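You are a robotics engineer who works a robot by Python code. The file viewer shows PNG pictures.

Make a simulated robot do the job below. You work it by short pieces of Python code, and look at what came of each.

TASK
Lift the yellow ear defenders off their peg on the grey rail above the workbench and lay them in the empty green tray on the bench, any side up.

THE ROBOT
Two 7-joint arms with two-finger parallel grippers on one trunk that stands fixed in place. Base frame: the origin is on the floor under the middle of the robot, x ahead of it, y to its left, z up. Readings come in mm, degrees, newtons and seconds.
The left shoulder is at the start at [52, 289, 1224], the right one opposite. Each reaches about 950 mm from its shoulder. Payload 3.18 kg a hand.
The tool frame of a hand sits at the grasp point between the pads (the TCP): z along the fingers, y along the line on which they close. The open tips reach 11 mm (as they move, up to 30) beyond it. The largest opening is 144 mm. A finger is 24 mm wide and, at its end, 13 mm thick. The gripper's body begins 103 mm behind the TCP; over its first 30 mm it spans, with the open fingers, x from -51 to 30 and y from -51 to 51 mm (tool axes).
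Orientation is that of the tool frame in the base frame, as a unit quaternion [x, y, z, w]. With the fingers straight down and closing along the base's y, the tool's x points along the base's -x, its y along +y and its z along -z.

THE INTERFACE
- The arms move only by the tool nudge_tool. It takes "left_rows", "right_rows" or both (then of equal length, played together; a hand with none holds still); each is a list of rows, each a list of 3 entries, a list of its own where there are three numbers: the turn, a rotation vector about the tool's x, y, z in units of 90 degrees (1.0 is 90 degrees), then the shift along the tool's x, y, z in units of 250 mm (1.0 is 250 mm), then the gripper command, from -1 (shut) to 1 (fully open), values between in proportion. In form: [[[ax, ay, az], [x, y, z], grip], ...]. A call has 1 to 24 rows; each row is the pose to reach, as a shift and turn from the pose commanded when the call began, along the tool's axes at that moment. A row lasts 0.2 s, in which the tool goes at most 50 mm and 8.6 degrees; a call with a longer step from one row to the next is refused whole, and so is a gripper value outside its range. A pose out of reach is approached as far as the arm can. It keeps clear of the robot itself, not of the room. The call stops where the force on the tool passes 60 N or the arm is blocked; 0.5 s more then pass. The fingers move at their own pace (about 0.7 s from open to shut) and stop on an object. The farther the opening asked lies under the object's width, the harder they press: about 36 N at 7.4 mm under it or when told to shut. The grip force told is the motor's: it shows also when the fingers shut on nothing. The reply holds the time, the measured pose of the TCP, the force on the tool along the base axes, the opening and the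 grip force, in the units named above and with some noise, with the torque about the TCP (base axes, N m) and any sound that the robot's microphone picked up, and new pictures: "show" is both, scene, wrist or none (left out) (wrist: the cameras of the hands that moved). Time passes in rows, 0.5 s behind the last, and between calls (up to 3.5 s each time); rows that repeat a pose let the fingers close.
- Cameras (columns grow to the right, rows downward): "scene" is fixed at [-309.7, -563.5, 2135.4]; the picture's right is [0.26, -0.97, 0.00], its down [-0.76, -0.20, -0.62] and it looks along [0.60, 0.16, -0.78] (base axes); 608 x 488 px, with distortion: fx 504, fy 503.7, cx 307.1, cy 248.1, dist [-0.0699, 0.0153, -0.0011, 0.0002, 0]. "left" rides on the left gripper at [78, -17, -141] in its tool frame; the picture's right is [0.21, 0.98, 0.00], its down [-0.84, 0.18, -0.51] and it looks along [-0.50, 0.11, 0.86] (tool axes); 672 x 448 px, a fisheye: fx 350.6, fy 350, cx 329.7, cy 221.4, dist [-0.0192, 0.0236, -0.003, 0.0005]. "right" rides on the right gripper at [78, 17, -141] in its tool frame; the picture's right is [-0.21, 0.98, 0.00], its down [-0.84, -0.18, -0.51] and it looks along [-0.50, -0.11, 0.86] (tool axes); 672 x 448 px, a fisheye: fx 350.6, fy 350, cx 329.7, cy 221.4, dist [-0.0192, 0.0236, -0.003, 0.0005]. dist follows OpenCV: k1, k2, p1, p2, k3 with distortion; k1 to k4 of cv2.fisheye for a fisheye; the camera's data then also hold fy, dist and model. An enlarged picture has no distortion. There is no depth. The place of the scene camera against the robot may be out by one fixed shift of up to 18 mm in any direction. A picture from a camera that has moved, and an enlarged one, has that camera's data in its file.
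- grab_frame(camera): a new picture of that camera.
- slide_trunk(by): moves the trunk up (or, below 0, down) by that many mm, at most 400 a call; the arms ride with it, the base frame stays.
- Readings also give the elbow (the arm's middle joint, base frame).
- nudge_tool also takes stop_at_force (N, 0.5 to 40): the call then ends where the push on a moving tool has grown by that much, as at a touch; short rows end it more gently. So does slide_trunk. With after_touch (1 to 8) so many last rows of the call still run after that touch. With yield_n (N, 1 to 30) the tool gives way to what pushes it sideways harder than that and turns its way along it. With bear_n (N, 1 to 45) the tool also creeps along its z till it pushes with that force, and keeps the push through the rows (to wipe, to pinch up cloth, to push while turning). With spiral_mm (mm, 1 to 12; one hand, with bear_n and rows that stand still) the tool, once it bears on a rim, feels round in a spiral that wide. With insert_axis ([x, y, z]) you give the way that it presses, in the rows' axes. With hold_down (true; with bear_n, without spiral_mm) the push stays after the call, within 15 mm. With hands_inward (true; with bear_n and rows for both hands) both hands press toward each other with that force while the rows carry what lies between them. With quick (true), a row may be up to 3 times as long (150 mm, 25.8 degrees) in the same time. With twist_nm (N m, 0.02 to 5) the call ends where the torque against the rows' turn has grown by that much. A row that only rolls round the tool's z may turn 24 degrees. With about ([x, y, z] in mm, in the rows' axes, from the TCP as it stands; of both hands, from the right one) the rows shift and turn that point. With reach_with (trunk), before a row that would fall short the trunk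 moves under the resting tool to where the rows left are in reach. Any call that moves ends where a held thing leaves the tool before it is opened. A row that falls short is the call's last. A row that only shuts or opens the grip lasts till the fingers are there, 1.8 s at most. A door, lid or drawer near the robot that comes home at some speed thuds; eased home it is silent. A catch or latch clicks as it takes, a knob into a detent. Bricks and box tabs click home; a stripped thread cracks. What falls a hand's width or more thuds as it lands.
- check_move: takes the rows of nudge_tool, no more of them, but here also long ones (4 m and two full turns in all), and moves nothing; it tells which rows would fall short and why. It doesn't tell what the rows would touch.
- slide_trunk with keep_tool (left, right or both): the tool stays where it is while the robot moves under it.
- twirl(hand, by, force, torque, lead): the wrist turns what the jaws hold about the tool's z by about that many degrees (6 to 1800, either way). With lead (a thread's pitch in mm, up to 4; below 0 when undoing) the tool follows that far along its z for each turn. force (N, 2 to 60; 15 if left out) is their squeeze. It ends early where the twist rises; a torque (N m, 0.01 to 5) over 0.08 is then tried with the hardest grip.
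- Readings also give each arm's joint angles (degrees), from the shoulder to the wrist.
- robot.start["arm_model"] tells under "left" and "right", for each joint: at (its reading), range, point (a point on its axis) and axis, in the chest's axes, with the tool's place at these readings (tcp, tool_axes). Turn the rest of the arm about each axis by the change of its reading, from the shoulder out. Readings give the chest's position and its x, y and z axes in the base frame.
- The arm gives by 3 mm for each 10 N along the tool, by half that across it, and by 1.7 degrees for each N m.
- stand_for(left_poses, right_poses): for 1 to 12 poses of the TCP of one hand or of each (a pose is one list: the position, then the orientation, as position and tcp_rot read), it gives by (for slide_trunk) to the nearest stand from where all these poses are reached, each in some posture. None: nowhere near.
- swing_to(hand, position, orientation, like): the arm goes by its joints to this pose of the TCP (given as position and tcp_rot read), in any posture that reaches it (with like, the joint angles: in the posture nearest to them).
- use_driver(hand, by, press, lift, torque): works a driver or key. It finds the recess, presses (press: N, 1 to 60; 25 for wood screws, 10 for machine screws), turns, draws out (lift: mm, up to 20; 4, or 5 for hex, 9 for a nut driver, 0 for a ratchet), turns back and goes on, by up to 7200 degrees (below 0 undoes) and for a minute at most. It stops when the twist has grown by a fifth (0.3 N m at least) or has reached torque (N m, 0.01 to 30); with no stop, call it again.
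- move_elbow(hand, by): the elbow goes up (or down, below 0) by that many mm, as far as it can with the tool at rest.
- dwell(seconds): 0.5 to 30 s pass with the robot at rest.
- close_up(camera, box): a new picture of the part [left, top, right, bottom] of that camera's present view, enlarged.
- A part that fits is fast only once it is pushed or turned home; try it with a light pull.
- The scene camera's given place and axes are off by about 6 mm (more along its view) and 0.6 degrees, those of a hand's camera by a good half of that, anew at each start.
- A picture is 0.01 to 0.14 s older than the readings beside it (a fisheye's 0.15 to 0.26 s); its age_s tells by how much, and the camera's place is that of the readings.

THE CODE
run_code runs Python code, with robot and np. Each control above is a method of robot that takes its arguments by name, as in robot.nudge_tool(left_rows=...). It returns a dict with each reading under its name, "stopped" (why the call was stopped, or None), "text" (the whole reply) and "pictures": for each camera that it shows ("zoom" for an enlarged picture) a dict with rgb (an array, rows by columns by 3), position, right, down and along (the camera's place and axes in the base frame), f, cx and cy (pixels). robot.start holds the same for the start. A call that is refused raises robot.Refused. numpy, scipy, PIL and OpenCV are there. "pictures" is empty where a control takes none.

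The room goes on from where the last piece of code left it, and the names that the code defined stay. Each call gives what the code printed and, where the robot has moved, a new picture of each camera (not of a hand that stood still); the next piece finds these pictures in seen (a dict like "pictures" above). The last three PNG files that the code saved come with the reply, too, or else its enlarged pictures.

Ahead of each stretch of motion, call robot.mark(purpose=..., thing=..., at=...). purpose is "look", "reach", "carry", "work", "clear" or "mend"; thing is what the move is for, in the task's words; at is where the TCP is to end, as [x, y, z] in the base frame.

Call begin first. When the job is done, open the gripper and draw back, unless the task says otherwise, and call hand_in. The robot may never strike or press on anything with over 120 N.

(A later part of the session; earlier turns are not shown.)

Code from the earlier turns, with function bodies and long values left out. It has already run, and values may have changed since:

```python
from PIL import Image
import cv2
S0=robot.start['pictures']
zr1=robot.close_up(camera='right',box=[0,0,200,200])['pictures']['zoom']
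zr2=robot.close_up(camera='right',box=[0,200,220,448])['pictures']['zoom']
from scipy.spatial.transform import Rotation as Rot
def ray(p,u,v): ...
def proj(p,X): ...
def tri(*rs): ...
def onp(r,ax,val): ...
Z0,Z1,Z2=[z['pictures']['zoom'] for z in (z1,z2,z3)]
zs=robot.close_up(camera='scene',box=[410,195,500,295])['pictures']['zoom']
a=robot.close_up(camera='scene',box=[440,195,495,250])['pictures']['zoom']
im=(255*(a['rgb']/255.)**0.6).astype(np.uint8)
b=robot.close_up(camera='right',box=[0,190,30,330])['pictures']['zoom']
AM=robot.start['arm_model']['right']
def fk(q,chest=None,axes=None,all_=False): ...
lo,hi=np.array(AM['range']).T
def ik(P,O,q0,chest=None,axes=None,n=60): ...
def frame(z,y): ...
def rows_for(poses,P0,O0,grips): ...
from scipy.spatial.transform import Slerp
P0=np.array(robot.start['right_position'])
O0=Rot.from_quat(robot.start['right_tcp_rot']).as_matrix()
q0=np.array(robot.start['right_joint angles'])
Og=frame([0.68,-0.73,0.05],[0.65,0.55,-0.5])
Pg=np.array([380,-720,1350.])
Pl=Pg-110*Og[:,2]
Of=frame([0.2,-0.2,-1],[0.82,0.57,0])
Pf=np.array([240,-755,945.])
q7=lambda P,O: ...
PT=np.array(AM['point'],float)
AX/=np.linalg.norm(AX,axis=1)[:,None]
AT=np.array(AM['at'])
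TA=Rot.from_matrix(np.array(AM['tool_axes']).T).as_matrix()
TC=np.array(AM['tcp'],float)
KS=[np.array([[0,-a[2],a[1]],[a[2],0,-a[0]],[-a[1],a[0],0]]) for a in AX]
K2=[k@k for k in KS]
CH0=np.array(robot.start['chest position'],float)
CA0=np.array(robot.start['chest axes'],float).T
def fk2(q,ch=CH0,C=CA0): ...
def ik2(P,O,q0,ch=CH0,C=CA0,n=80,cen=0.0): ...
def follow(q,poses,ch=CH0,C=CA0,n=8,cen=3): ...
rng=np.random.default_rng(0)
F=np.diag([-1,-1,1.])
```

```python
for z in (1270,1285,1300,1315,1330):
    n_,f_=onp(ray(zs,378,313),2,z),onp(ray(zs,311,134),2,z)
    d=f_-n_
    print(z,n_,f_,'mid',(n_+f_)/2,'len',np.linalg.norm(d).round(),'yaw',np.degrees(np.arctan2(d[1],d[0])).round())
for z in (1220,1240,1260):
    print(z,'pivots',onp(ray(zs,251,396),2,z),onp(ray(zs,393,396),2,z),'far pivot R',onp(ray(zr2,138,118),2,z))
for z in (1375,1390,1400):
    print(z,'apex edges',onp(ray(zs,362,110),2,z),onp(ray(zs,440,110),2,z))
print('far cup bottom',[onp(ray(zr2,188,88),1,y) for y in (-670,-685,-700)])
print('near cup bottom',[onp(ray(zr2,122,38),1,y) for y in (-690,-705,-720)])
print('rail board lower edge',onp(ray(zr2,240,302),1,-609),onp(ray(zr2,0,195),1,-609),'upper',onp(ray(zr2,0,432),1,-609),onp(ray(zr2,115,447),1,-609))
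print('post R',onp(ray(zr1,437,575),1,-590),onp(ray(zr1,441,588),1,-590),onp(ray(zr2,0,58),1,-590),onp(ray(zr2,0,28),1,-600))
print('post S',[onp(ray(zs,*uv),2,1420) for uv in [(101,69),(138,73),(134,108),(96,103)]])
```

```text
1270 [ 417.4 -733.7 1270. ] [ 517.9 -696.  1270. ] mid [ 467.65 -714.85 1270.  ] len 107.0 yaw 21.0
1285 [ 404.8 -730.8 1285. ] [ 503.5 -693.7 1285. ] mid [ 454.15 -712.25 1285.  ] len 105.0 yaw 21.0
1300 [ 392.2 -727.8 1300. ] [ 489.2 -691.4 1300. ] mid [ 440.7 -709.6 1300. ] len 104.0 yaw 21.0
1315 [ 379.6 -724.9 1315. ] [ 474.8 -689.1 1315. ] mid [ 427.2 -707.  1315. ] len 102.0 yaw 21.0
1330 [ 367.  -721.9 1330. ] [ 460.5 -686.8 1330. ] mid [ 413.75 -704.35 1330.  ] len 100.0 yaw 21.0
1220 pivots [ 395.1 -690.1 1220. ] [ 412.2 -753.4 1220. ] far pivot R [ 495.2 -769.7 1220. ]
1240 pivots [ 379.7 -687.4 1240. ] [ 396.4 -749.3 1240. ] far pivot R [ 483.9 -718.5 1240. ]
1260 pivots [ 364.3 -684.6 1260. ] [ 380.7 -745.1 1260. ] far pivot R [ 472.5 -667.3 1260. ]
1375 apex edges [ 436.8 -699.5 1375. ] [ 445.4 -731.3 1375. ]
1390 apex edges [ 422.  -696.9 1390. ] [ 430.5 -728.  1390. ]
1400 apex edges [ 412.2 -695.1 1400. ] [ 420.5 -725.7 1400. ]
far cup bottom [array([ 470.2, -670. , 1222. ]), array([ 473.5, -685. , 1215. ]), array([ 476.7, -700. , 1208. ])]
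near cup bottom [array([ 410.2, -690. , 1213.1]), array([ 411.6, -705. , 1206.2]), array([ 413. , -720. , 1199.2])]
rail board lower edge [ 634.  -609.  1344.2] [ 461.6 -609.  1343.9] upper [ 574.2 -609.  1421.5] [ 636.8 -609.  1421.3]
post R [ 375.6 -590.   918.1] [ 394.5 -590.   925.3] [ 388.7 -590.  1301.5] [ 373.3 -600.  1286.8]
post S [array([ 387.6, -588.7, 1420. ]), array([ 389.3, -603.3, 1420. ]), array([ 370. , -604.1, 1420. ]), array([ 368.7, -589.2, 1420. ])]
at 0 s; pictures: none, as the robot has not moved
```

```python
def objframe(psi):
    w=np.array([np.cos(np.radians(psi)),np.sin(np.radians(psi)),0]);u=np.array([0,0,1.]);return np.array([w,u,np.cross(w,u)]).T
def grasp_in_obj(phi,th,opt):
    f,t_=np.radians([phi,th]);r=np.array([-np.sin(f),np.cos(f),0]);t=np.array([np.cos(f),np.sin(f),0]);n=np.array([0,0,1.])
    return frame(n*np.cos(t_)+t*np.sin(t_),r*(1 if opt=='B' else -1))
Wo=objframe(21)
uf=np.array([0.073,-0.997,0]);Wf=np.array([np.cross(uf,[0,0,-1]),uf,[0,0,-1]]).T
print(Wf)
Pg=np.array([401,-720,1372.]);Pf=np.array([254,-765,942.])
res={}
for opt in 'AB':
  G=grasp_in_obj(35,42,opt);Og=Wo@G;Of=Wf@G;Pl=Pg-90*Og[:,2]
  for dz in (0,-100):
    ch=CH0+[0,0,dz];sols=[]
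    for k in range(90):
        q,e=ik2(Pl,Og,rng.uniform(lo,hi),ch)
        if e<1 and all(np.abs(q-s).max()>20 for s in sols):sols.append(q)
    print(opt,dz,len(sols))
    c=0
    for q in sorted(sols,key=lambda q:np.abs(q-q0).sum()):
        o,me,mm=follow(q,[(Pg,Og),(Pg+[0,-60,20],Og),(Pf+[0,0,150],Of),(Pf,Of)],ch)
        if me<3 and c<6:
            c+=1;print('  ',q.round(),'elb',fk2(q,ch)[2][3].round(),'g',o[0].round(),'end',o[-1].round(),fk2(o[-1],ch)[2][3].round(),'m',round(mm),'d',np.abs(q-q0).sum().round())
a=robot.close_up(camera='scene',box=[0,20,130,170])['pictures']['zoom'];Image.fromarray(a['rgb']).save('a.png');ZH=a
print(proj(a,S0['left']['position']))
```

```text
[[ 0.997  0.073  0.   ]
 [ 0.073 -0.997  0.   ]
 [ 0.     0.    -1.   ]]
A 0 0
A -100 20
   [115.   1.  74. 140. 116. 144. -31.] elb [ 381. -321. 1280.] g [120.  -3.  80. 126. 133. 115. -18.] end [122.  25.  94. 122.  83.  97.  26.] [ 323. -471. 1286.] m 6 d 626.0
   [136. 126. -85. 140.  44. -57.  -0.] elb [ -85. -600.  990.] g [133. 114. -88. 126.  36. -52.   3.] end [125. 140. -95. 122.  96. -92.  37.] [-161. -546.  977.] m 6 d 663.0
   [ 95.   8.  66. 140. 132. 143.  -6.] elb [ 407. -366. 1161.] g [106.   1.  71. 126. 141. 117.  -3.] end [110.  24.  93. 122.  82. 111.  24.] [ 353. -467. 1229.] m 6 d 671.0
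   [114. 129. -74. 140.  33. -49.  16.] elb [-140. -590. 1051.] g [112. 115. -75. 126.  30. -49.  15.] end [112. 139. -93. 122.  95. -79.  35.] [-186. -549. 1031.] m 6 d 689.0
   [ 146.   -4.   91.  140.   19. -127. -143.] elb [ 258. -295. 1426.] g [ 132.   -4.   88.  126.   22. -111. -136.] end [ 119.   25.   94.  122.  -35. -100.  -92.] [ 332. -470. 1273.] m 6 d 697.0
   [ 82.  14.  62. 140. 146. 137.  15.] elb [ 397. -404. 1085.] g [ 96.   5.  65. 126. 147. 116.   9.] end [103.  24.  91. 122.  80. 120.  23.] [ 364. -466. 1191.] m 6 d 707.0
B 0 0
B -100 20
   [ 115.  129.  -74.  140.   33.  -50. -165.] elb [-138. -591. 1048.] g [  96.  118.  -65.  126.   23.  -46. -154.] end [  99.  139.  -91.  122.   95.  -67. -146.] [-199. -550. 1087.] m 6 d 508.0
   [  68.   22.   59.  140.  161.  126. -143.] elb [ 361. -448. 1012.] g [  86.   10.   59.  126.  155.  113. -158.] end [ 100.   24.   91.  122.   80.  124. -158.] [ 367. -466. 1175.] m 5 d 579.0
   [ 63. 147. -58. 140.  -7. -50. -97.] elb [-197. -509. 1274.] g [  64.  130.  -51.  126.    5.  -45. -118.] end [  97.  139.  -90.  122.   94.  -65. -146.] [-200. -550. 1095.] m 4 d 621.0
   [ 164.   -2.  100.  140.    4. -112.   12.] elb [ 160. -306. 1472.] g [ 148.   -3.   98.  126.   11. -104.   25.] end [132.  26.  96. 122. -47. -85.  76.] [ 288. -476. 1330.] m 6 d 848.0
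   [ 143.   -4.   89.  140.   22. -129.   41.] elb [ 272. -296. 1415.] g [ 132.   -4.   87.  126.   22. -112.   44.] end [121.  25.  94. 122. -37. -98.  86.] [ 327. -471. 1281.] m 6 d 881.0
   [  97.    7.   67.  140.   64. -144.  105.] elb [ 407. -361. 1174.] g [  87.    9.   60.  126.   48. -114.   95.] end [  93.   24.   90.  122.   -4. -133.  119.] [ 371. -466. 1138.] m 6 d 993.0
[187.87135347 344.52258741]
at 0 s; pictures: a.png
```

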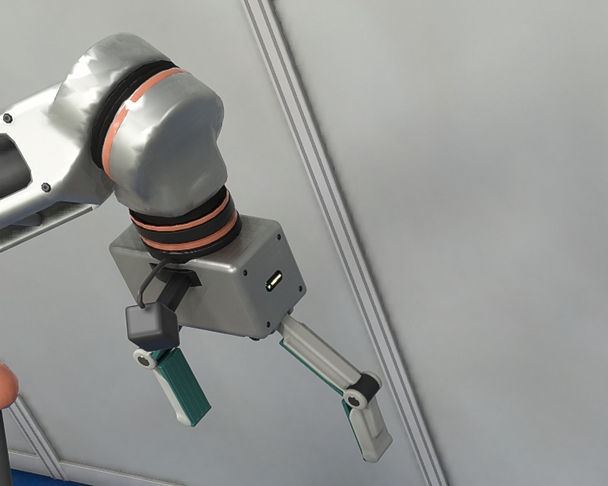

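```python
Cb=np.array([432,-708,1326.]);Rb=57
def gpose(phi,th,opt,psi=21):
    W=objframe(psi);f=np.radians(phi)
    return Cb+W@np.array([-Rb*np.sin(f),Rb*np.cos(f),0]),W@grasp_in_obj(phi,th,opt)
def branch(P,O,ch,seed,n=25):
    out=[]
    for k in range(n):
        q,e=ik2(P,O,np.clip(seed+rng.normal(0,[40,15,30,5,30,25,40]),lo,hi),ch)
        if e<1 and q[2]<10 and q[1]>50 and q[5]*seed[5]>0 and q[4]*seed[4]>0:out.append(q)
    return out
for phi,th in [(35,42),(35,52),(50,45),(60,50)]:
  for dz in (0,-80,-160,-240):
    ch=CH0+[0,0,dz]
    for opt,s7 in (('A',-150),('B',10)):
        P,O=gpose(phi,th,opt)
        s=branch(P,O,ch,np.array([90,120,-50,125,-150,60,s7]),12)
        s2=branch(P-70*O[:,2],O,ch,np.array([90,120,-50,125,-150,60,s7]),12)
        best=lambda s:max(s,key=lambda q:np.minimum(q-lo,hi-q).min())
        if s and s2:
            b,b2=best(s),best(s2);print(phi,th,dz,opt,b.round(),fk2(b,ch)[2][3].round(),b2.round(),fk2(b2,ch)[2][3].round())
```

```text
35 42 -240 A [  54.  126.  -24.  111. -162.   39. -170.] [ -97. -588. 1129.] [  65.  135.  -32.  122. -162.   40. -167.] [-157. -559. 1112.]
35 42 -240 B [  65.  114.  -22.  110. -157.   48.  -14.] [ -57. -627. 1068.] [  81.  119.  -33.  122. -155.   53.  -16.] [-104. -614. 1036.]
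35 52 0 B [ 147.  130. -108.  126. -162.   25.  -33.] [ -57. -585. 1040.] [ 139.  142. -102.  134. -156.   20.  -33.] [-119. -538. 1020.]
35 52 -80 B [ 159.  122. -106.  123. -150.   39.  -50.] [  -2. -613.  986.] [ 146.  132.  -94.  132. -145.   36.  -47.] [ -70. -581.  963.]
35 52 -160 B [ 128.  111.  -79.  117. -151.   38.  -34.] [ -30. -640. 1008.] [ 134.  121.  -79.  127. -145.   41.  -41.] [ -68. -617.  960.]
35 52 -240 A [  63.  122.  -31.  108. -162.   23. -170.] [ -96. -605. 1091.] [  77.  130.  -41.  119. -160.   23. -170.] [-153. -581. 1059.]
35 52 -240 B [ 111.  102.  -54.  108. -143.   44.  -43.] [  -0. -650.  984.] [ 122.  111.  -61.  119. -140.   48.  -45.] [ -43. -639.  944.]
at 0 s; pictures: none, as the robot has not moved
```

```python
def seg_d(X,a,b):
    a=np.array(a,float);b=np.array(b,float);t=np.clip((X-a)@(b-a)/((b-a)@(b-a)),0,1);return np.linalg.norm(X-a-np.outer(t,b-a),axis=1)
def hand_pts(P,O,half=75):
    L=[]
    for x in (-51,30):
        for y in (-51,51):
            for z in (-103,-135,-165):L.append([x,y,z])
    for y in (-half,half):
        for x in (-12,12):
            for z in (15,-20,-45):L.append([x,y,z])
    for x in (63,95):
        for y in (0,34):
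            for z in (-128,-165):L.append([x,y,z])
    return P+np.array(L)@O.T
def room_d(X):
    X=np.atleast_2d(X)
    def box(l,h):return np.linalg.norm(np.maximum(np.maximum(np.array(l)-X,X-np.array(h)),0),axis=1)
    return np.min([box([367,-608,900],[391,-586,1425]),box([367,-614,1338],[655,-600,1425]),box([-700,-1200,850],[175,-585,950]),box([-700,-1200,850],[660,-585,905]),box([632,-608,900],[656,-586,1425])],axis=0)
def clear(q,ch,half=75):
    P,O,pts,ax=fk2(q,ch)
    arm=np.vstack([np.linspace(pts[2],pts[3],5),np.linspace(pts[3],pts[5],6),np.linspace(pts[5],P-170*O[:,2],3)])
    return min(room_d(arm).min()-55,room_d(hand_pts(P,O,half)).min())
def jpath(qa,qb,ch):
    Ps=np.array([fk2(qa+(qb-qa)*s,ch)[0] for s in np.linspace(0,1,21)])
    return seg_d(Ps,Ps[0],Ps[-1]).max().round(),(min(Ps[0,2],Ps[-1,2])-Ps[:,2].min()).round(),round(min(clear(qa+(qb-qa)*s,ch) for s in np.linspace(0,0.9,19))),np.linalg.norm(np.diff(Ps,axis=0),axis=1).sum().round()
for opt in 'AB':
  Pg,Og=gpose(35,45,opt);Of=Wf@grasp_in_obj(35,45,opt);Pl=Pg-110*Og[:,2]
  for dz in (-100,-200,-300):
    ch=CH0+[0,0,dz];sols=[]
    for k in range(100):
        q,e=ik2(Pl,Og,rng.uniform(lo,hi),ch)
        if e<1 and all(np.abs(q-s).max()>25 for s in sols):sols.append(q)
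    print(opt,dz,len(sols));L=[]
    for q in sols:
        j=jpath(q0,q,ch)
        L.append((j[3],q,j))
    for _,q,j in sorted(L,key=lambda a:a[0])[:5]:
        o,me,mm=follow(q,[(Pg,Og),(Pg+[0,-60,20],Og),(Pf+[0,0,150],Of),(Pf,Of)],ch)
        print('  ',q.round(),fk2(q,ch)[2][3].round(),[float(x) for x in j],'err',round(me),'m',round(mm),'cl',round(clear(o[-1],ch,30)))
```

```text
A -100 18
   [ 98. 138. -69. 141.  13. -37.  37.] [-200. -552. 1104.] [113.0, 13.0, 1.0, 600.0] err 0 m 5 cl 15
   [ 162.  132.  -96.  141. -155.   63.  124.] [ -16. -581.  916.] [138.0, 0.0, -36.0, 607.0] err 0 m 1 cl -25
   [ 73. 147. -64. 141. -14. -43.  79.] [-219. -510. 1226.] [130.0, 44.0, -7.0, 630.0] err 0 m 3 cl 15
   [  28.   39.   67.  141. -164.   95.   83.] [ 186. -541.  897.] [152.0, 2.0, -1.0, 745.0] err 0 m 2 cl -28
   [142. 131. -87. 141.  50. -52. -11.] [ -85. -582.  956.] [236.0, 0.0, -7.0, 766.0] err 0 m 5 cl -7
A -200 15
   [ 68. 147. -45. 132.   9. -33.  62.] [-211. -505. 1155.] [104.0, 18.0, -18.0, 620.0] err 0 m 4 cl 1
   [ 81. 137. -46. 132.  31. -36.  33.] [-192. -552. 1087.] [115.0, 6.0, 0.0, 624.0] err 0 m 9 cl -2
   [ 136.  115.  -71.  132. -153.   64.  137.] [ -47. -630.  939.] [152.0, 0.0, -31.0, 649.0] err 0 m 6 cl -55
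   [  25.   62.   62.  132. -164.   92.  102.] [ 125. -622.  896.] [151.0, 2.0, -55.0, 707.0] err 0 m 2 cl -55
   [ -26.   66.   96.  132. -154.   72.  127.] [  -3. -634.  920.] [213.0, 17.0, -55.0, 835.0] err 0 m 4 cl -55
A -300 20
   [ 61. 147. -30. 119.  34. -26.  41.] [-191. -500. 1096.] [91.0, 7.0, -55.0, 645.0] err 0 m 5 cl -47
   [ 165.   97.  -87.  119. -156.   82.  120.] [  47. -653.  910.] [130.0, 0.0, -55.0, 664.0] err 96 m 0 cl -55
   [ 120.  100.  -46.  119. -151.   75.  128.] [   4. -650.  922.] [155.0, 0.0, -55.0, 694.0] err 96 m 0 cl -55
   [ 74. 127. -25. 119.  60. -44.   8.] [-142. -585. 1009.] [150.0, 0.0, -55.0, 716.0] err 0 m 15 cl -51
   [  33.   80.   51.  119. -160.   89.  112.] [  88. -651.  903.] [174.0, 0.0, -55.0, 750.0] err 0 m 0 cl -55
B -100 17
   [  77.  145.  -65.  141.  -10.  -40. -110.] [-220. -519. 1201.] [117.0, 36.0, -1.0, 614.0] err 0 m 3 cl 18
   [ 145.  131.  -88.  141. -156.   54.  -42.] [ -73. -582.  947.] [157.0, 0.0, -12.0, 632.0] err 0 m 1 cl -12
   [ 119.  134.  -77.  141.   35.  -42. -172.] [-153. -573. 1021.] [170.0, 2.0, 0.0, 665.0] err 0 m 5 cl 18
   [137. 132. -84. 141.  47. -50. 172.] [-101. -581.  968.] [223.0, 0.0, 0.0, 744.0] err 196 m 0 cl 18
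   [  28.   40.   67.  141. -164.   94.  -96.] [ 182. -543.  896.] [151.0, 3.0, -3.0, 745.0] err 0 m 2 cl -28
B -200 21
   [ 167.  114.  -93.  132. -156.   76.  -59.] [  27. -634.  910.] [126.0, 0.0, -46.0, 618.0] err 0 m 6 cl -55
   [  68.  147.  -45.  132.    9.  -33. -118.] [-211. -505. 1155.] [104.0, 18.0, -18.0, 620.0] err 0 m 4 cl -6
   [  25.   62.   62.  132. -164.   92.  -78.] [ 126. -622.  895.] [151.0, 2.0, -55.0, 707.0] err 0 m 2 cl -55
   [ 102.  125.  -52.  132. -154.   48.  -17.] [-137. -600. 1006.] [196.0, 1.0, -17.0, 720.0] err 0 m 6 cl -40
   [ 101.  125.  -52.  132.   50.  -48. -172.] [-138. -599. 1007.] [191.0, 0.0, 0.0, 727.0] err 0 m 6 cl -6
B -300 18
   [ 168.   97.  -89.  119. -156.   82.  -61.] [  49. -653.  910.] [128.0, 0.0, -55.0, 662.0] err 96 m 0 cl -55
   [  75.  127.  -25.  119.   60.  -44. -172.] [-142. -586. 1009.] [150.0, 0.0, -55.0, 717.0] err 0 m 3 cl -49
   [  50.   77.   37.  119. -164.   94.  -74.] [ 117. -647.  901.] [161.0, 0.0, -55.0, 724.0] err 0 m 1 cl -55
   [103. 104. -34. 119.  70. -69. 172.] [ -25. -645.  932.] [271.0, 0.0, -55.0, 914.0] err 0 m 0 cl 18
   [-31.  82. 108. 119.  71. -80. 168.] [  35. -653.  913.] [181.0, 1.0, -55.0, 925.0] err 346 m 0 cl -55
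at 0 s; pictures: none, as the robot has not moved
```

```python
for phi,th,psi in [(90,-25,38),(90,-10,38),(75,-10,38),(70,0,38),(60,10,35)]:
  for dz in (0,-100,-200):
    ch=CH0+[0,0,dz]
    for opt,s7 in (('A',-150),('B',10)):
        P=gpose(phi,th,opt)[0];O=gpose(phi,th,opt,psi)[1]
        s=branch(P,O,ch,np.array([70,120,-50,125,-130,60,s7]),12)
        s2=branch(P-80*O[:,2],O,ch,np.array([70,120,-50,125,-130,60,s7]),12)
        best=lambda s:max(s,key=lambda q:np.minimum(q-lo,hi-q).min())
        if s and s2:
            b,b2=best(s),best(s2);print(phi,th,dz,opt,b.round(),fk2(b,ch)[2][3].round(),b2.round(),fk2(b2,ch)[2][3].round())
ZT=robot.close_up(camera='scene',box=[362,335,466,420])['pictures']['zoom'];Image.fromarray(ZT['rgb']).resize((1216,972),Image.LANCZOS).save('a.png')
ZTR=robot.close_up(camera='right',box=[0,28,105,150])['pictures']['zoom'];Image.fromarray(ZTR['rgb']).resize((1008,1008),Image.LANCZOS).save('b.png')
```

```text
90 -25 0 A [  55.  124.  -31.  124. -143.   87. -136.] [ -86. -600. 1355.] [  54.  135.  -24.  131. -132.   87. -134.] [-129. -556. 1393.]
90 -25 0 B [  53.  125.  -31.  124. -142.   85.   46.] [ -89. -595. 1364.] [  60.  126.  -23.  131. -141.  100.   38.] [-108. -591. 1351.]
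90 -25 -100 A [  42.  131.  -14.  112. -128.   85. -143.] [ -78. -569. 1318.] [  47.  123.   -0.  116. -140.  112. -158.] [ -71. -593. 1283.]
90 -25 -100 B [  44.  125.  -12.  112. -135.   93.   32.] [ -65. -590. 1292.] [  47.  125.   -2.  116. -137.  108.   25.] [ -79. -585. 1291.]
90 -25 -200 A [  31.  133.    1.   95. -123.   91. -157.] [ -48. -553. 1254.] [  35.  138.    6.   98. -121.  100. -161.] [ -76. -529. 1267.]
90 -25 -200 B [  31.  127.    7.   95. -131.   99.   18.] [ -33. -575. 1234.] [  35.  139.    6.   98. -120.   99.   19.] [ -77. -527. 1268.]
90 -10 -100 A [  51.  128.  -24.  123. -149.   81. -130.] [ -95. -583. 1281.] [  58.  131.  -18.  132. -146.   92. -136.] [-125. -571. 1273.]
90 -10 -100 B [  53.  126.  -24.  123. -151.   83.   47.] [ -91. -590. 1271.] [  56.  134.  -19.  132. -143.   88.   48.] [-135. -556. 1288.]
90 -10 -200 A [  42.  123.   -2.  109. -145.   91. -149.] [ -56. -593. 1194.] [  46.  125.    4.  116. -145.  104. -154.] [ -79. -583. 1195.]
90 -10 -200 B [  42.  125.   -3.  109. -143.   89.   33.] [ -60. -587. 1200.] [  47.  129.    2.  116. -141.  100.   29.] [ -90. -572. 1204.]
75 -10 0 A [  37.  142.  -36.  132. -159.   68. -110.] [ -91. -526. 1461.] [  56.  134.  -31.  143. -158.   91. -134.] [-130. -563. 1381.]
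75 -10 0 B [  42.  137.  -36.  132. -160.   73.   63.] [ -96. -549. 1433.] [  49.  143.  -31.  143. -154.   80.   58.] [-139. -521. 1431.]
75 -10 -100 A [  44.  133.  -21.  121. -146.   79. -140.] [ -92. -560. 1320.] [  48.  142.  -16.  130. -138.   82. -139.] [-136. -518. 1337.]
75 -10 -100 B [  44.  133.  -21.  122. -147.   79.   40.] [ -92. -561. 1319.] [  50.  136.  -14.  130. -143.   90.   35.] [-125. -545. 1313.]
75 -10 -200 A [  37.  131.   -3.  107. -140.   86. -158.] [ -63. -565. 1233.] [  42.  132.    4.  114. -140.   99. -163.] [ -87. -555. 1230.]
75 -10 -200 B [  37.  129.   -2.  107. -142.   88.   21.] [ -58. -571. 1226.] [  42.  137.    0.  114. -135.   93.   21.] [-100. -537. 1244.]
70 0 -100 A [  46.  136.  -29.  127. -159.   70. -130.] [-108. -551. 1320.] [  61.  130.  -24.  138. -159.   90. -148.] [-129. -575. 1259.]
70 0 -100 B [  43.  140.  -29.  127. -158.   67.   54.] [-110. -535. 1338.] [  58.  135.  -25.  138. -157.   85.   38.] [-141. -555. 1281.]
70 0 -200 A [  42.  134.  -13.  113. -146.   73. -149.] [ -89. -555. 1230.] [  51.  128.   -4.  123. -150.   94. -162.] [-100. -576. 1189.]
70 0 -200 B [  42.  133.  -12.  113. -147.   74.   30.] [ -86. -560. 1224.] [  51.  131.   -6.  123. -148.   90.   21.] [-110. -564. 1199.]
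60 10 -200 A [  43.  137.  -19.  117. -156.   63. -144.] [-102. -542. 1237.] [  55.  135.  -16.  129. -155.   78. -156.] [-133. -553. 1193.]
60 10 -200 B [  47.  130.  -16.  117. -158.   71.   26.] [ -89. -574. 1202.] [  56.  133.  -16.  129. -156.   80.   23.] [-129. -560. 1187.]
at 0 s; pictures: a.png, b.png
```

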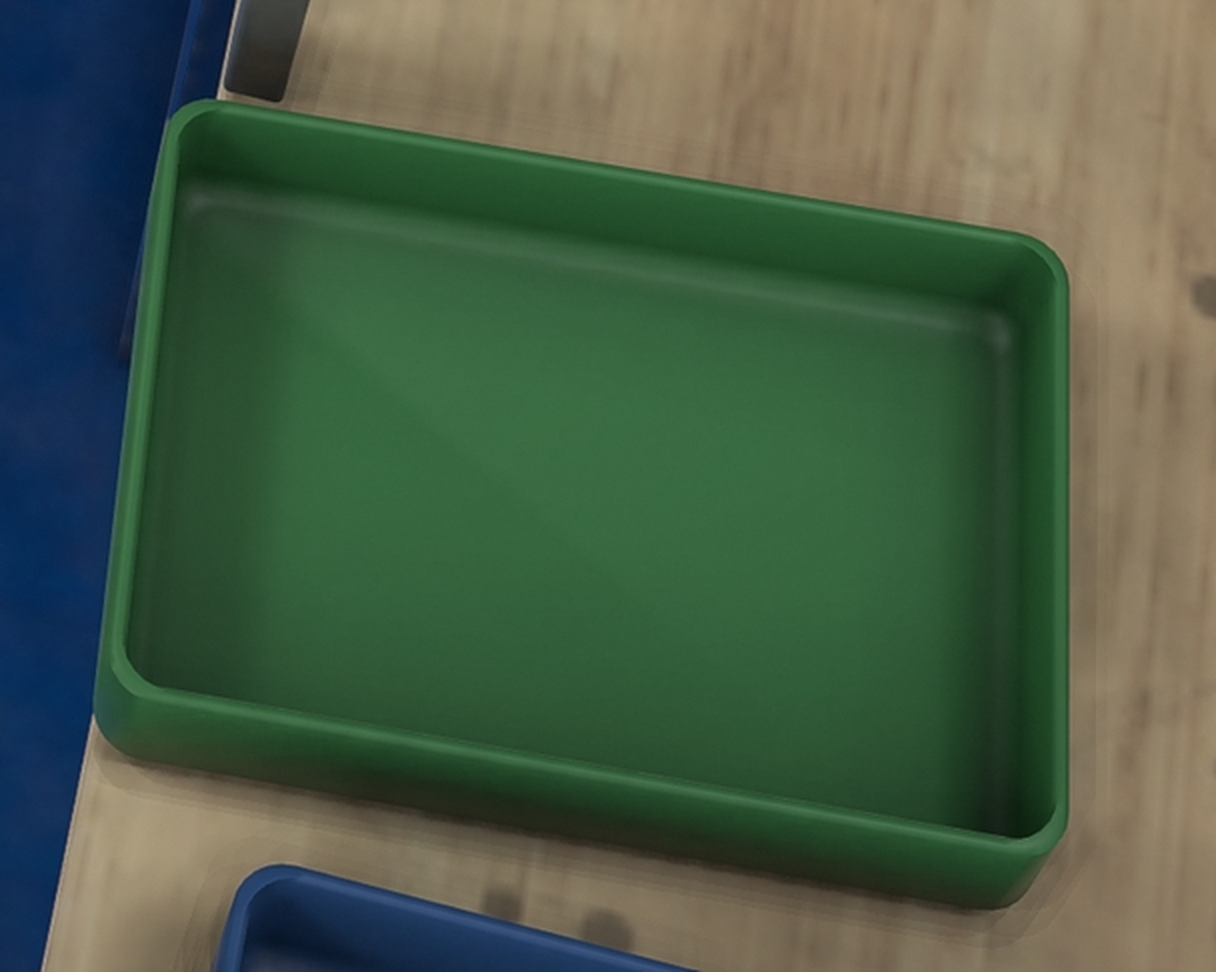

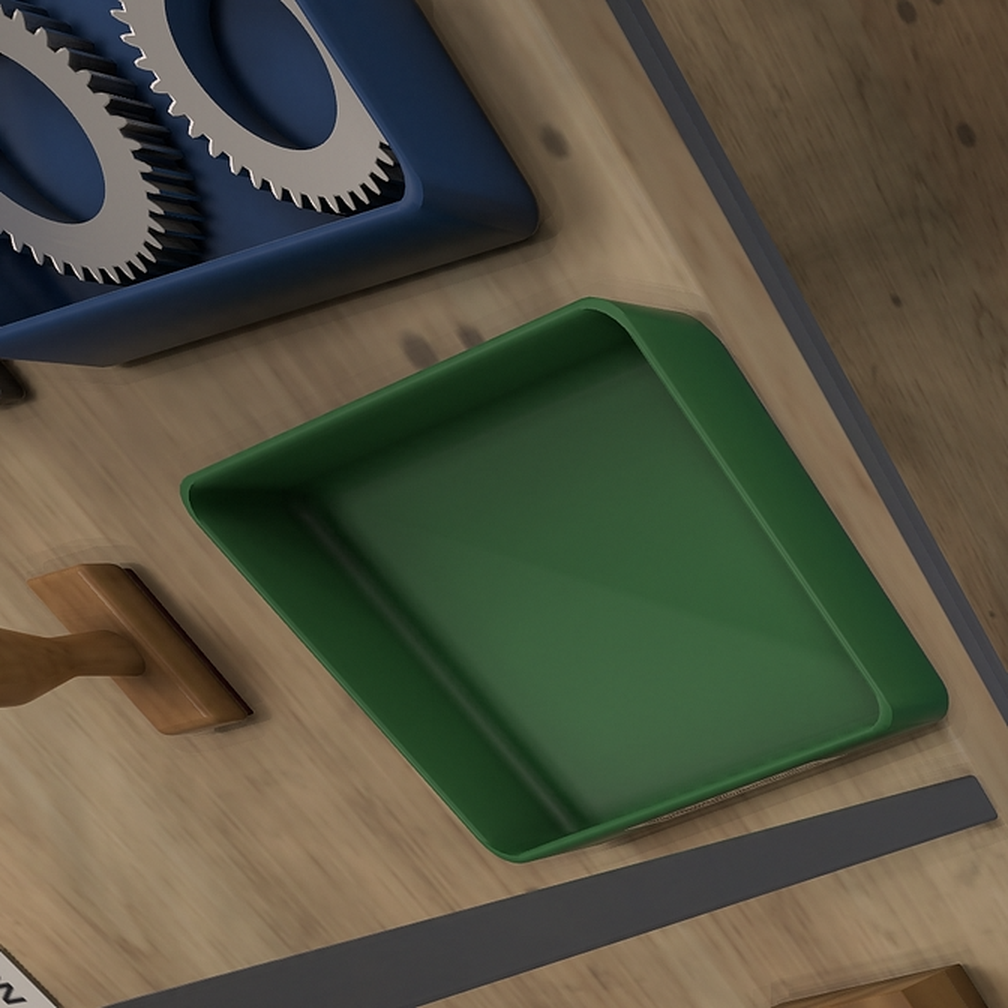

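```python
from scipy.interpolate import CubicSpline, PchipInterpolator
from scipy.spatial.transform import RotationSpline
def quad(p,edges,z,s):
    Ls=[[onp(ray(p,(u+.5)/s-.5,(v+.5)/s-.5),2,z)[:2] for u,v in e] for e in edges];C=[]
    for i in range(4):
        a,b=Ls[i];c,d=Ls[(i+1)%4];t=np.linalg.solve(np.array([b-a,c-d]).T,c-a);C.append(a+(b-a)*t[0])
    C=np.array(C);return C.round(1),np.linalg.norm(C-np.roll(C,1,0),axis=1).round(1),C.mean(0).round(1)
eS=[[(240,114),(1000,243)],[(1056,300),(1055,790)],[(990,835),(170,690)],[(127,630),(177,160)]]
eR=[[(850,733),(540,850)],[(485,838),(200,515)],[(220,475),(570,313)],[(635,340),(875,690)]]
for z in (940,946,952):print(z,quad(ZT,eS,z,2),quad(ZTR,eR,z,1.5))
def path(keys,n,ease=True):
    # keys: list of (P,O); smooth curve, n rows
    Ps=np.array([k[0] for k in keys],float);Rs=Rot.from_matrix([k[1] for k in keys])
    d=[max(np.linalg.norm(Ps[i+1]-Ps[i])/50,np.degrees((Rs[i+1]*Rs[i].inv()).magnitude())/8.6) for i in range(len(keys)-1)]
    t=np.r_[0,np.cumsum(d)];t/=t[-1]
    s=np.arange(1,n+1)/n
    if ease:
        a=0.2;v=1/(1-a);s=np.where(s<a,v*s*s/(2*a),np.where(s>1-a,1-v*(1-s)**2/(2*a),v*(s-a/2)))
    cs=CubicSpline(t,Ps,bc_type='natural');rs=RotationSpline(t,Rs)
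    return [(cs(x),rs(x).as_matrix()) for x in s]
def steps(ps,P,O):
    L=[(P,O)]+ps
    return round(max(np.linalg.norm(L[i+1][0]-L[i][0]) for i in range(len(ps))),1),round(max(np.degrees(Rot.from_matrix(L[i][1].T@L[i+1][1]).magnitude()) for i in range(len(ps))),1)
def sim(ps,q,ch=CH0,half=45,pr=True):
    for i,(P,O) in enumerate(ps):
        q,e=ik2(P,O,q,ch,n=30,cen=3)
        if pr:print(i,P.round(),q.round(),'elb',fk2(q,ch)[2][3].round(),'e',round(e),'cl',round(clear(q,ch,half)))
    return q
Pg=gpose(85,-25,'A')[0];Og=gpose(85,-25,'A',38)[1];print(Pg,Og)
Olook=Slerp([0,1],Rot.from_matrix([O0,Og]))(0.85).as_matrix()
Omid=Slerp([0,1],Rot.from_matrix([O0,Og]))(0.42).as_matrix()
Plook=np.array([278,-612,1385.])
ps=path([(P0,O0),(np.array([320,-400,1365.]),Omid),(Plook,Olook)],14)
print(steps(ps,P0,O0));q=sim(ps,q0)
ps2=path([(Plook,Olook),(Pg-60*Og[:,2],Og),(Pg,Og)],5);q=sim(ps2,q)
Of=Wf@grasp_in_obj(85,-25,'A');Pf=np.array([232,-725,945.])
ps3=[(Pg+[0,-60,20],Og),(Pf+[0,0,130],Of),(Pf,Of)]
print(follow(q,ps3))
print(robot.check_move(right_rows=rows_for(ps+ps2+ps3,P0,O0,[0]*22))['text'])
```

```text
940 (array([[ 358.7, -779.8],
       [ 216.4, -791.4],
       [ 200. , -589.1],
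       [ 343.3, -577. ]]), array([203.4, 142.7, 203. , 143.8]), array([ 279.6, -684.3])) (array([[ 363.8, -794. ],
       [ 220.9, -803.8],
       [ 203.5, -602.6],
       [ 346.2, -591.2]]), array([203.6, 143.2, 201.9, 143.2]), array([ 283.6, -697.9]))
946 (array([[ 355.4, -778.7],
       [ 213.8, -790.2],
       [ 197.4, -588.9],
       [ 340.1, -576.9]]), array([202.4, 142. , 202. , 143.2]), array([ 276.7, -683.7])) (array([[ 363.8, -786.8],
       [ 222.5, -796.4],
       [ 205.4, -597.6],
       [ 346.5, -586.3]]), array([201.2, 141.6, 199.5, 141.6]), array([ 284.5, -691.8]))
952 (array([[ 352. , -777.6],
       [ 211.2, -789.1],
       [ 194.8, -588.8],
       [ 336.8, -576.9]]), array([201.3, 141.2, 201. , 142.5]), array([ 273.7, -683.1])) (array([[ 363.7, -779.5],
       [ 224.2, -789. ],
       [ 207.3, -592.6],
       [ 346.7, -581.4]]), array([198.8, 139.9, 197.1, 139.9]), array([ 285.5, -685.6]))
[ 378.98841135 -728.34924232 1330.96787734] [[-0.3224347   0.78501213  0.52895351]
 [ 0.28439668  0.6133187  -0.73685732]
 [-0.90285901 -0.08715574 -0.42101007]]
(np.float64(41.9), np.float64(6.7))
0 [ 436. -196. 1314.] [ 135.   35.  -94.   95. -104.  138. -167.] elb [ 280. -470. 1444.] e 0 cl 91
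1 [ 424. -214. 1319.] [ 139.   37.  -95.   98. -103.  137. -165.] elb [ 261. -484. 1451.] e 0 cl 94
2 [ 403. -244. 1328.] [ 144.   42.  -98.  103. -104.  138. -164.] elb [ 230. -506. 1457.] e 0 cl 107
3 [ 381. -279. 1338.] [ 151.   46. -101.  108. -106.  140. -164.] elb [ 194. -528. 1460.] e 0 cl 131
4 [ 360. -313. 1347.] [ 158.   50. -105.  112. -109.  143. -166.] elb [ 157. -548. 1458.] e 0 cl 157
5 [ 342. -349. 1355.] [ 166.   54. -110.  116. -115.  147. -169.] elb [ 122. -565. 1451.] e 0 cl 179
6 [ 325. -386. 1363.] [ 170.   58. -114.  119. -123.  154. -172.] elb [ 104. -582. 1435.] e 25 cl 156
7 [ 312. -424. 1369.] [ 170.   61. -121.  123. -132.  160. -172.] elb [ 104. -595. 1415.] e 95 cl 124
8 [ 302. -464. 1373.] [ 170.   63. -137.  130. -138.  164. -172.] elb [ 109. -602. 1402.] e 218 cl 111
9 [ 293. -504. 1377.] [ 170.   64. -147.  138. -143.  164. -172.] elb [ 110. -607. 1392.] e 298 cl 114
10 [ 287. -545. 1381.] [ 170.   72. -147.  143. -159.  164. -172.] elb [ 102. -629. 1347.] e 288 cl 80
11 [ 282. -582. 1383.] [ 170.   75. -147.  144. -164.  164. -172.] elb [  98. -635. 1328.] e 301 cl 69
12 [ 279. -605. 1385.] [ 170.   76. -147.  144. -164.  164. -172.] elb [  98. -637. 1324.] e 318 cl 70
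13 [ 278. -612. 1385.] [ 170.   76. -147.  144. -164.  164. -172.] elb [  97. -637. 1322.] e 324 cl 70
0 [ 293. -626. 1380.] [ 170.   76. -147.  143. -164.  164. -172.] elb [  97. -638. 1320.] e 330 cl 69
1 [ 321. -654. 1370.] [ 170.   77. -147.  140. -164.  164. -172.] elb [  96. -639. 1317.] e 341 cl 61
2 [ 346. -683. 1357.] [ 170.   78. -147.  136. -164.  164. -172.] elb [  95. -641. 1309.] e 352 cl 53
3 [ 369. -713. 1340.] [ 170.   80. -147.  130. -164.  164. -172.] elb [  93. -644. 1297.] e 356 cl 35
4 [ 379. -728. 1331.] [ 170.   81. -147.  127. -164.  164. -172.] elb [  91. -645. 1291.] e 359 cl 23
([array([ 170.        ,   81.03086826, -147.        ,  117.29217592,
       -164.        ,  164.        , -172.        ]), array([  38.69263685,  115.95154883,  -54.97586617,   78.65542647,
        -90.20701664,  121.15334582, -172.        ]), array([  49.3131171 ,  108.49328157,  -75.13339416,   79.51537565,
        -85.62885763,  103.05846034, -166.39235476])], np.float64(387.88941757442103), np.float64(0.0))
right hand would fall short: row 7, 8, 9, 10, 11, 12, 13, 14, 15, 16, 17, 18, 19, 20, 21, 22 (row 7: joint 1, 7 at its end (1 is at the shoulder); short by 16.0 mm and 2.0 degrees; another posture of the arm reaches the last pose; with reach_with the robot looks for a place from which the rows are in reach)
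at 0 s; pictures: scene
```

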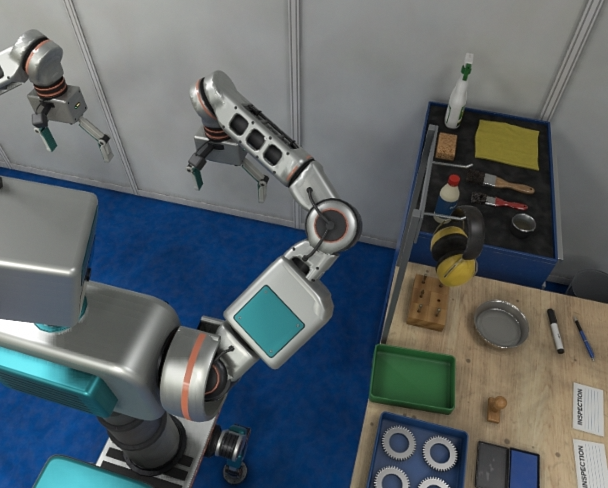

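```python
for Pt,fr in [([278,-612,1385],1),([260,-600,1400],0.9),([250,-560,1400],0.75),([240,-520,1400],0.6),([250,-620,1380],0.8)]:
    Pt=np.array(Pt,float);Ot=Slerp([0,1],Rot.from_matrix([O0,Og]))(fr).as_matrix()
    for s1 in (45,65,85,105):
        q,e=ik2(Pt,Ot,np.array([s1,125,-20-(s1-50)*.7,128,-135,100,-145.]))
        o,me,mm=follow(q,[(Pg-70*Og[:,2],Og),(Pg,Og)]+ps3)
        print(Pt,fr,q.round(),round(e),fk2(q)[2][3].round(),[float(x) for x in jpath(q0,q,CH0)],'then',round(me),round(mm))
```

```text
[ 278. -612. 1385.] 1 [  60.  135.  -12.  137. -130.  106. -146.] 0 [-150. -549. 1381.] [144.0, 60.0, 0.0, 586.0] then 6 0
[ 278. -612. 1385.] 1 [  60.  133.  -11.  137. -133.  109. -148.] 0 [-142. -559. 1373.] [141.0, 57.0, 0.0, 580.0] then 6 0
[ 278. -612. 1385.] 1 [  62.  128.  -10.  137. -138.  116. -153.] 0 [-126. -577. 1358.] [135.0, 53.0, 0.0, 569.0] then 6 0
[ 278. -612. 1385.] 1 [  63.  122.   -8.  137. -146.  127. -160.] 0 [-102. -599. 1338.] [128.0, 46.0, 0.0, 556.0] then 6 0
[ 260. -600. 1400.] 0.9 [  60.  137.   -8.  131. -120.  107. -158.] 0 [-160. -538. 1385.] [139.0, 44.0, 0.0, 578.0] then 6 0
[ 260. -600. 1400.] 0.9 [  60.  135.   -7.  131. -122.  111. -160.] 0 [-153. -548. 1379.] [136.0, 42.0, 1.0, 573.0] then 6 0
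[ 260. -600. 1400.] 0.9 [  61.  131.   -6.  131. -127.  117. -163.] 0 [-139. -564. 1368.] [132.0, 38.0, 0.0, 564.0] then 6 0
[ 260. -600. 1400.] 0.9 [  62.  126.   -3.  131. -134.  125. -167.] 0 [-120. -583. 1354.] [126.0, 34.0, 0.0, 554.0] then 6 0
[ 250. -560. 1400.] 0.75 [  56.  139.   -2.  127. -108.  112. -169.] 0 [-158. -526. 1405.] [130.0, 35.0, 5.0, 544.0] then 6 0
[ 250. -560. 1400.] 0.75 [  56.  138.   -1.  127. -110.  114. -169.] 0 [-153. -534. 1400.] [128.0, 34.0, 4.0, 540.0] then 6 0
[ 250. -560. 1400.] 0.75 [  56.  135.    0.  127. -113.  118. -171.] 0 [-143. -545. 1394.] [126.0, 32.0, 4.0, 535.0] then 6 0
[ 250. -560. 1400.] 0.75 [  56.  133.    2.  127. -116.  121. -172.] 0 [-136. -554. 1389.] [123.0, 30.0, 8.0, 531.0] then 6 0
[ 240. -520. 1400.] 0.6 [  52.  147.   -1.  122.  -92.  109. -172.] 30 [-166. -487. 1439.] [134.0, 34.0, 0.0, 537.0] then 6 0
[ 240. -520. 1400.] 0.6 [  52.  147.   -1.  122.  -92.  109. -172.] 30 [-166. -487. 1439.] [134.0, 34.0, 0.0, 537.0] then 6 0
[ 240. -520. 1400.] 0.6 [  52.  147.   -1.  122.  -92.  109. -172.] 30 [-166. -487. 1439.] [134.0, 34.0, 0.0, 537.0] then 6 0
[ 240. -520. 1400.] 0.6 [  52.  147.   -1.  122.  -92.  109. -172.] 30 [-166. -487. 1439.] [134.0, 34.0, 0.0, 537.0] then 6 0
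[ 250. -620. 1380.] 0.8 [  63.  138.  -15.  128. -114.  104. -168.] 0 [-172. -536. 1372.] [136.0, 50.0, 0.0, 585.0] then 6 0
[ 250. -620. 1380.] 0.8 [  64.  137.  -15.  128. -116.  107. -169.] 0 [-168. -542. 1367.] [134.0, 48.0, 0.0, 582.0] then 6 0
[ 250. -620. 1380.] 0.8 [  65.  134.  -13.  128. -119.  111. -171.] 0 [-158. -555. 1358.] [130.0, 44.0, 0.0, 575.0] then 6 0
[ 250. -620. 1380.] 0.8 [  66.  132.  -13.  128. -121.  114. -172.] 0 [-152. -562. 1352.] [127.0, 42.0, 0.0, 571.0] then 6 0
at 0 s; pictures: none, as the robot has not moved
```

```python
from scipy.optimize import minimize
Ppre=Pg-90*Og[:,2]
def cost(q,verbose=False):
    ss=np.linspace(0,1,13);Q=[q0+(q-q0)*s for s in ss];Fs=[fk2(x) for x in Q];Ps=np.array([f[0] for f in Fs])
    L=np.linalg.norm(np.diff(Ps,axis=0),axis=1).sum();dev=seg_d(Ps,Ps[0],Ps[-1]).max();sink=min(Ps[0,2],Ps[-1,2])-Ps[:,2].min()
    cl=min(clear(x,CH0,90) for x in Q[4:]);P,O=Fs[-1][:2]
    ang=np.degrees(Rot.from_matrix(O.T@Og).magnitude());m=np.minimum(q-lo,hi-q)
    c=L+np.linalg.norm(P-Ppre)+2*ang+20*max(0,70-cl)+10*max(0,sink-30)+10*max(0,dev-150)+30*np.maximum(0,6-m).sum()+15*max(0,112-q[1])+10*max(0,q[0]-90)
    if verbose:print(q.round(),P.round(),O[:,2].round(2),'elb',Fs[-1][2][3].round(),'L',round(L),'dev',round(dev),'sink',round(sink),'cl',round(cl),'ang',round(ang),'c',round(c))
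    return c
cands=[]
for x0 in ([60,135,-7,135,-122,120,-160],[70,120,-10,138,-135,140,-160],[55,125,5,138,-135,140,-150]):
    r_=minimize(cost,np.array(x0,float),method='Nelder-Mead',options=dict(maxfev=900,initial_simplex=np.vstack([x0,np.array(x0)+np.eye(7)*10])))
    cost(r_.x,True);cands.append(r_.x)
    print('   ',follow(r_.x,[(Ppre,Og),(Pg,Og)]))
```

```text
[  90.  114.    1.  138. -119.  133. -161.] [ 208. -494. 1402.] [ 0.85 -0.34 -0.4 ] elb [ -94. -622. 1256.] L 417 dev 57 sink 0 cl 70 ang 31 c 691
    ([array([  57.64547291,  123.02868284,  -17.51059778,  131.3096641 ,
       -144.87121907,  109.04305853, -150.21937421]), array([  53.57638656,  121.97898973,  -28.80871396,  123.95628549,
       -146.3775255 ,   92.0739861 , -142.22608292])], np.float64(0.04663697529672747), np.float64(5.675299614719648))
[  90.  114.    2.  138. -124.  142. -166.] [ 194. -503. 1384.] [ 0.8  -0.37 -0.48] elb [ -94. -622. 1256.] L 428 dev 57 sink 0 cl 70 ang 28 c 695
    ([array([  58.07120724,  122.29938804,  -17.45259729,  131.30982931,
       -145.71551175,  110.13061616, -151.04284061]), array([  53.79989343,  121.76465856,  -28.84735822,  123.95633175,
       -146.58937937,   92.37222471, -142.47856317])], np.float64(0.09702383676655127), np.float64(5.59992405973972))
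[  90.  114.    2.  138. -120.  137. -166.] [ 201. -495. 1390.] [ 0.82 -0.34 -0.45] elb [ -94. -622. 1256.] L 419 dev 56 sink 0 cl 70 ang 29 c 690
    ([array([  57.6588841 ,  123.00553004,  -17.50862125,  131.30966923,
       -144.89781934,  109.0775116 , -150.24530818]), array([  53.58348005,  121.97216241,  -28.80991684,  123.95628696,
       -146.3842593 ,   92.08348344, -142.23411372])], np.float64(0.08781615857871661), np.float64(5.5434598350958595))
at 0 s; pictures: none, as the robot has not moved
```

```python
qs=cands[0];Ps_,Os_=fk2(qs)[:2]
robot.mark(purpose='reach',thing='yellow ear defenders',at=Ps_.round().tolist())
r=robot.swing_to(hand='right',position=Ps_.tolist(),orientation=Rot.from_matrix(Os_).as_quat().tolist(),like=qs.tolist())
print(r['text'])
```

```text
Traceback (most recent call last):
  File "code15", line 4, in <module>
    r=robot.swing_to(hand='right',position=Ps_.tolist(),orientation=Rot.from_matrix(Os_).as_quat().tolist(),like=qs.tolist())
Refused: it found no way there; nothing moved
at 0 s; pictures: scene
```

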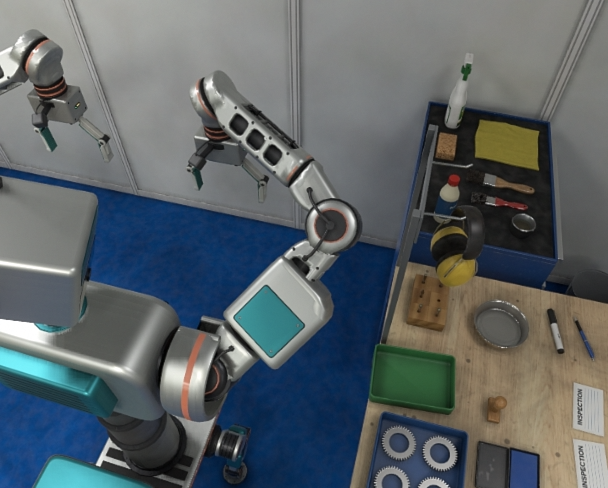

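```python
print('swing pose',robot.stand_for(right_poses=[q7(Ps_,Os_)])['text'])
for back in (0,40,80,120):
    P=Pg-back*Og[:,2];q,e=ik2(P,Og,np.array([55,124,-25,128,-140,95,-140.]))
    print(back,q.round(),robot.stand_for(right_poses=[q7(P,Og)])['text'],'|',robot.check_move(right_rows=rows_for([(P,Og)],P0,O0,[0]))['text'])
print(robot.check_move(right_rows=rows_for([(Ps_,Os_)],P0,O0,[0]))['text'])
for q in ([90,114,1,130,-119,133,-161],[90,114,1,122,-119,133,-161],[70,125,0,130,-119,125,-161],[70,125,-10,125,-119,125,-161]):
    P,O=fk2(np.array(q,float))[:2];print(q,P.round(),robot.stand_for(right_poses=[q7(P,O)])['text'],'|',robot.check_move(right_rows=rows_for([(P,O)],P0,O0,[0]))['text'])
```

```text
swing pose by: 0.0
0 [  53.  123.  -29.  124. -145.   91. -141.] by: 0.0 | right hand would fall short: row 1 (row 1: joint 1, 7 at its end (1 is at the shoulder); short by 248.0 mm and 36.0 degrees; another posture of the arm reaches the last pose; with reach_with the robot looks for a place from which the rows are in reach)
40 [  53.  126.  -25.  128. -142.   95. -142.] by: 0.0 | right hand would fall short: row 1 (row 1: joint 1, 7 at its end (1 is at the shoulder); short by 236.0 mm and 36.0 degrees; another posture of the arm reaches the last pose; with reach_with the robot looks for a place from which the rows are in reach)
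80 [  54.  129.  -20.  131. -139.   98. -143.] by: 0.0 | right hand would fall short: row 1 (row 1: joint 1, 7 at its end (1 is at the shoulder); short by 224.0 mm and 36.0 degrees; another posture of the arm reaches the last pose; with reach_with the robot looks for a place from which the rows are in reach)
120 [  54.  132.  -14.  133. -135.  102. -144.] by: 0.0 | right hand would fall short: row 1 (row 1: joint 1, 7 at its end (1 is at the shoulder); short by 214.0 mm and 36.0 degrees; another posture of the arm reaches the last pose; with reach_with the robot looks for a place from which the rows are in reach)
right hand would fall short: row 1 (row 1: joint 1, 6 at its end (1 is at the shoulder); short by 112.0 mm and 22.0 degrees; another posture of the arm reaches the last pose; with reach_with the robot looks for a place from which the rows are in reach)
[90, 114, 1, 130, -119, 133, -161] [ 198. -517. 1431.] by: 0.0 | right hand would fall short: row 1 (row 1: joint 1, 6 at its end (1 is at the shoulder); short by 135.0 mm and 25.0 degrees; another posture of the arm reaches the last pose; with reach_with the robot looks for a place from which the rows are in reach)
[90, 114, 1, 122, -119, 133, -161] [ 187. -541. 1459.] by: 0.0 | right hand would fall short: row 1 (row 1: joint 1, 6, 7 at its end (1 is at the shoulder); short by 158.0 mm and 29.0 degrees; another posture of the arm reaches the last pose; with reach_with the robot looks for a place from which the rows are in reach)
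[70, 125, 0, 130, -119, 125, -161] [ 235. -550. 1404.] by: 0.0 | right hand would fall short: row 1 (row 1: joint 1, 6, 7 at its end (1 is at the shoulder); short by 169.0 mm and 27.0 degrees; another posture of the arm reaches the last pose; with reach_with the robot looks for a place from which the rows are in reach)
[70, 125, -10, 125, -119, 125, -161] [ 246. -588. 1371.] by: 0.0 | right hand would fall short: row 1 (row 1: joint 1, 6, 7 at its end (1 is at the shoulder); short by 181.0 mm and 28.0 degrees; another posture of the arm reaches the last pose; with reach_with the robot looks for a place from which the rows are in reach)
at 0 s; pictures: scene
```

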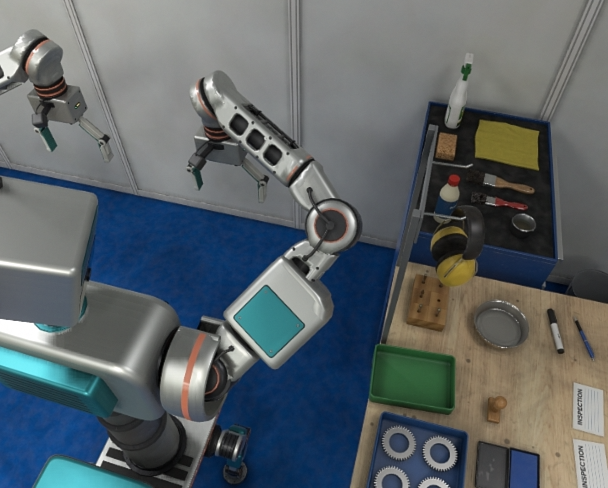

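```python
def trace(Qkeys,n):
    Qkeys=np.array(Qkeys,float);d=np.r_[0,np.cumsum(np.linalg.norm(np.diff(Qkeys,axis=0),axis=1))];cs=CubicSpline(d/d[-1],Qkeys,bc_type='natural')
    return [fk2(cs(s))[:2] for s in np.arange(1,n+1)/n]
qpre=ik2(Ppre,Og,np.array([55,124,-25,128,-140,95,-140.]))[0]
def test(ps,name):
    q=q0.copy();me=0;cl=999
    for P,O in ps:
        q,e=ik2(P,O,q,n=40,cen=2);me=max(me,e);cl=min(cl,clear(q,CH0,50))
    Ps=np.array([P0]+[p[0] for p in ps])
    t=robot.check_move(right_rows=rows_for(ps,P0,O0,[-0.3]*len(ps)))['text']
    print(name,'L',np.linalg.norm(np.diff(Ps,axis=0),axis=1).sum().round(),'zmin',Ps[:,2].min().round(),'emu',round(me),q.round(),'cl',round(cl),'|',t[:230])
test(trace([q0,qs,qpre],16),'lin')
for qm in ([120,95,-70,135,-110,130,-160],[110,100,-60,135,-115,125,-160],[100,110,-50,135,-115,120,-160],[110,100,-40,138,-115,135,-160],[120,110,-80,130,-110,110,-150]):
    qm=np.array(qm,float);print(fk2(qm)[0].round(),fk2(qm)[1][:,2].round(2))
    test(trace([q0,qm,qpre],18),str(qm))
```

```text
lin L 643.0 zmin 1312.0 emu 3 [  61.  118.  -17.  131. -151.  116. -156.] cl 7 | right hand would fall short: row 9 (row 9: joint 7 at its end (1 is at the shoulder); short by 21.0 mm and 9.0 degrees; another posture of the arm reaches the last pose; with reach_with the robot looks for a place from which the r
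[ 320. -420. 1207.] [ 0.36  0.16 -0.92]
[ 120.   95.  -70.  135. -110.  130. -160.] L 629.0 zmin 1193.0 emu 0 [  64.  114.  -18.  131. -157.  124. -162.] cl 7 | every row is in reach
[ 337. -461. 1217.] [ 0.49  0.07 -0.87]
[ 110.  100.  -60.  135. -115.  125. -160.] L 595.0 zmin 1214.0 emu 0 [  64.  114.  -18.  131. -157.  123. -162.] cl 7 | every row is in reach
[ 317. -514. 1225.] [ 0.55 -0.04 -0.83]
[ 100.  110.  -50.  135. -115.  120. -160.] L 590.0 zmin 1226.0 emu 0 [  63.  115.  -18.  131. -155.  122. -160.] cl 7 | every row is in reach
[ 288. -451. 1285.] [ 0.64  0.01 -0.76]
[ 110.  100.  -40.  138. -115.  135. -160.] L 558.0 zmin 1283.0 emu 0 [  63.  115.  -18.  131. -156.  122. -161.] cl 7 | every row is in reach
[ 358. -506. 1175.] [ 0.54  0.19 -0.82]
[ 120.  110.  -80.  130. -110.  110. -150.] L 694.0 zmin 1170.0 emu 0 [  63.  115.  -18.  131. -155.  122. -160.] cl 7 | every row is in reach
at 0 s; pictures: scene
```

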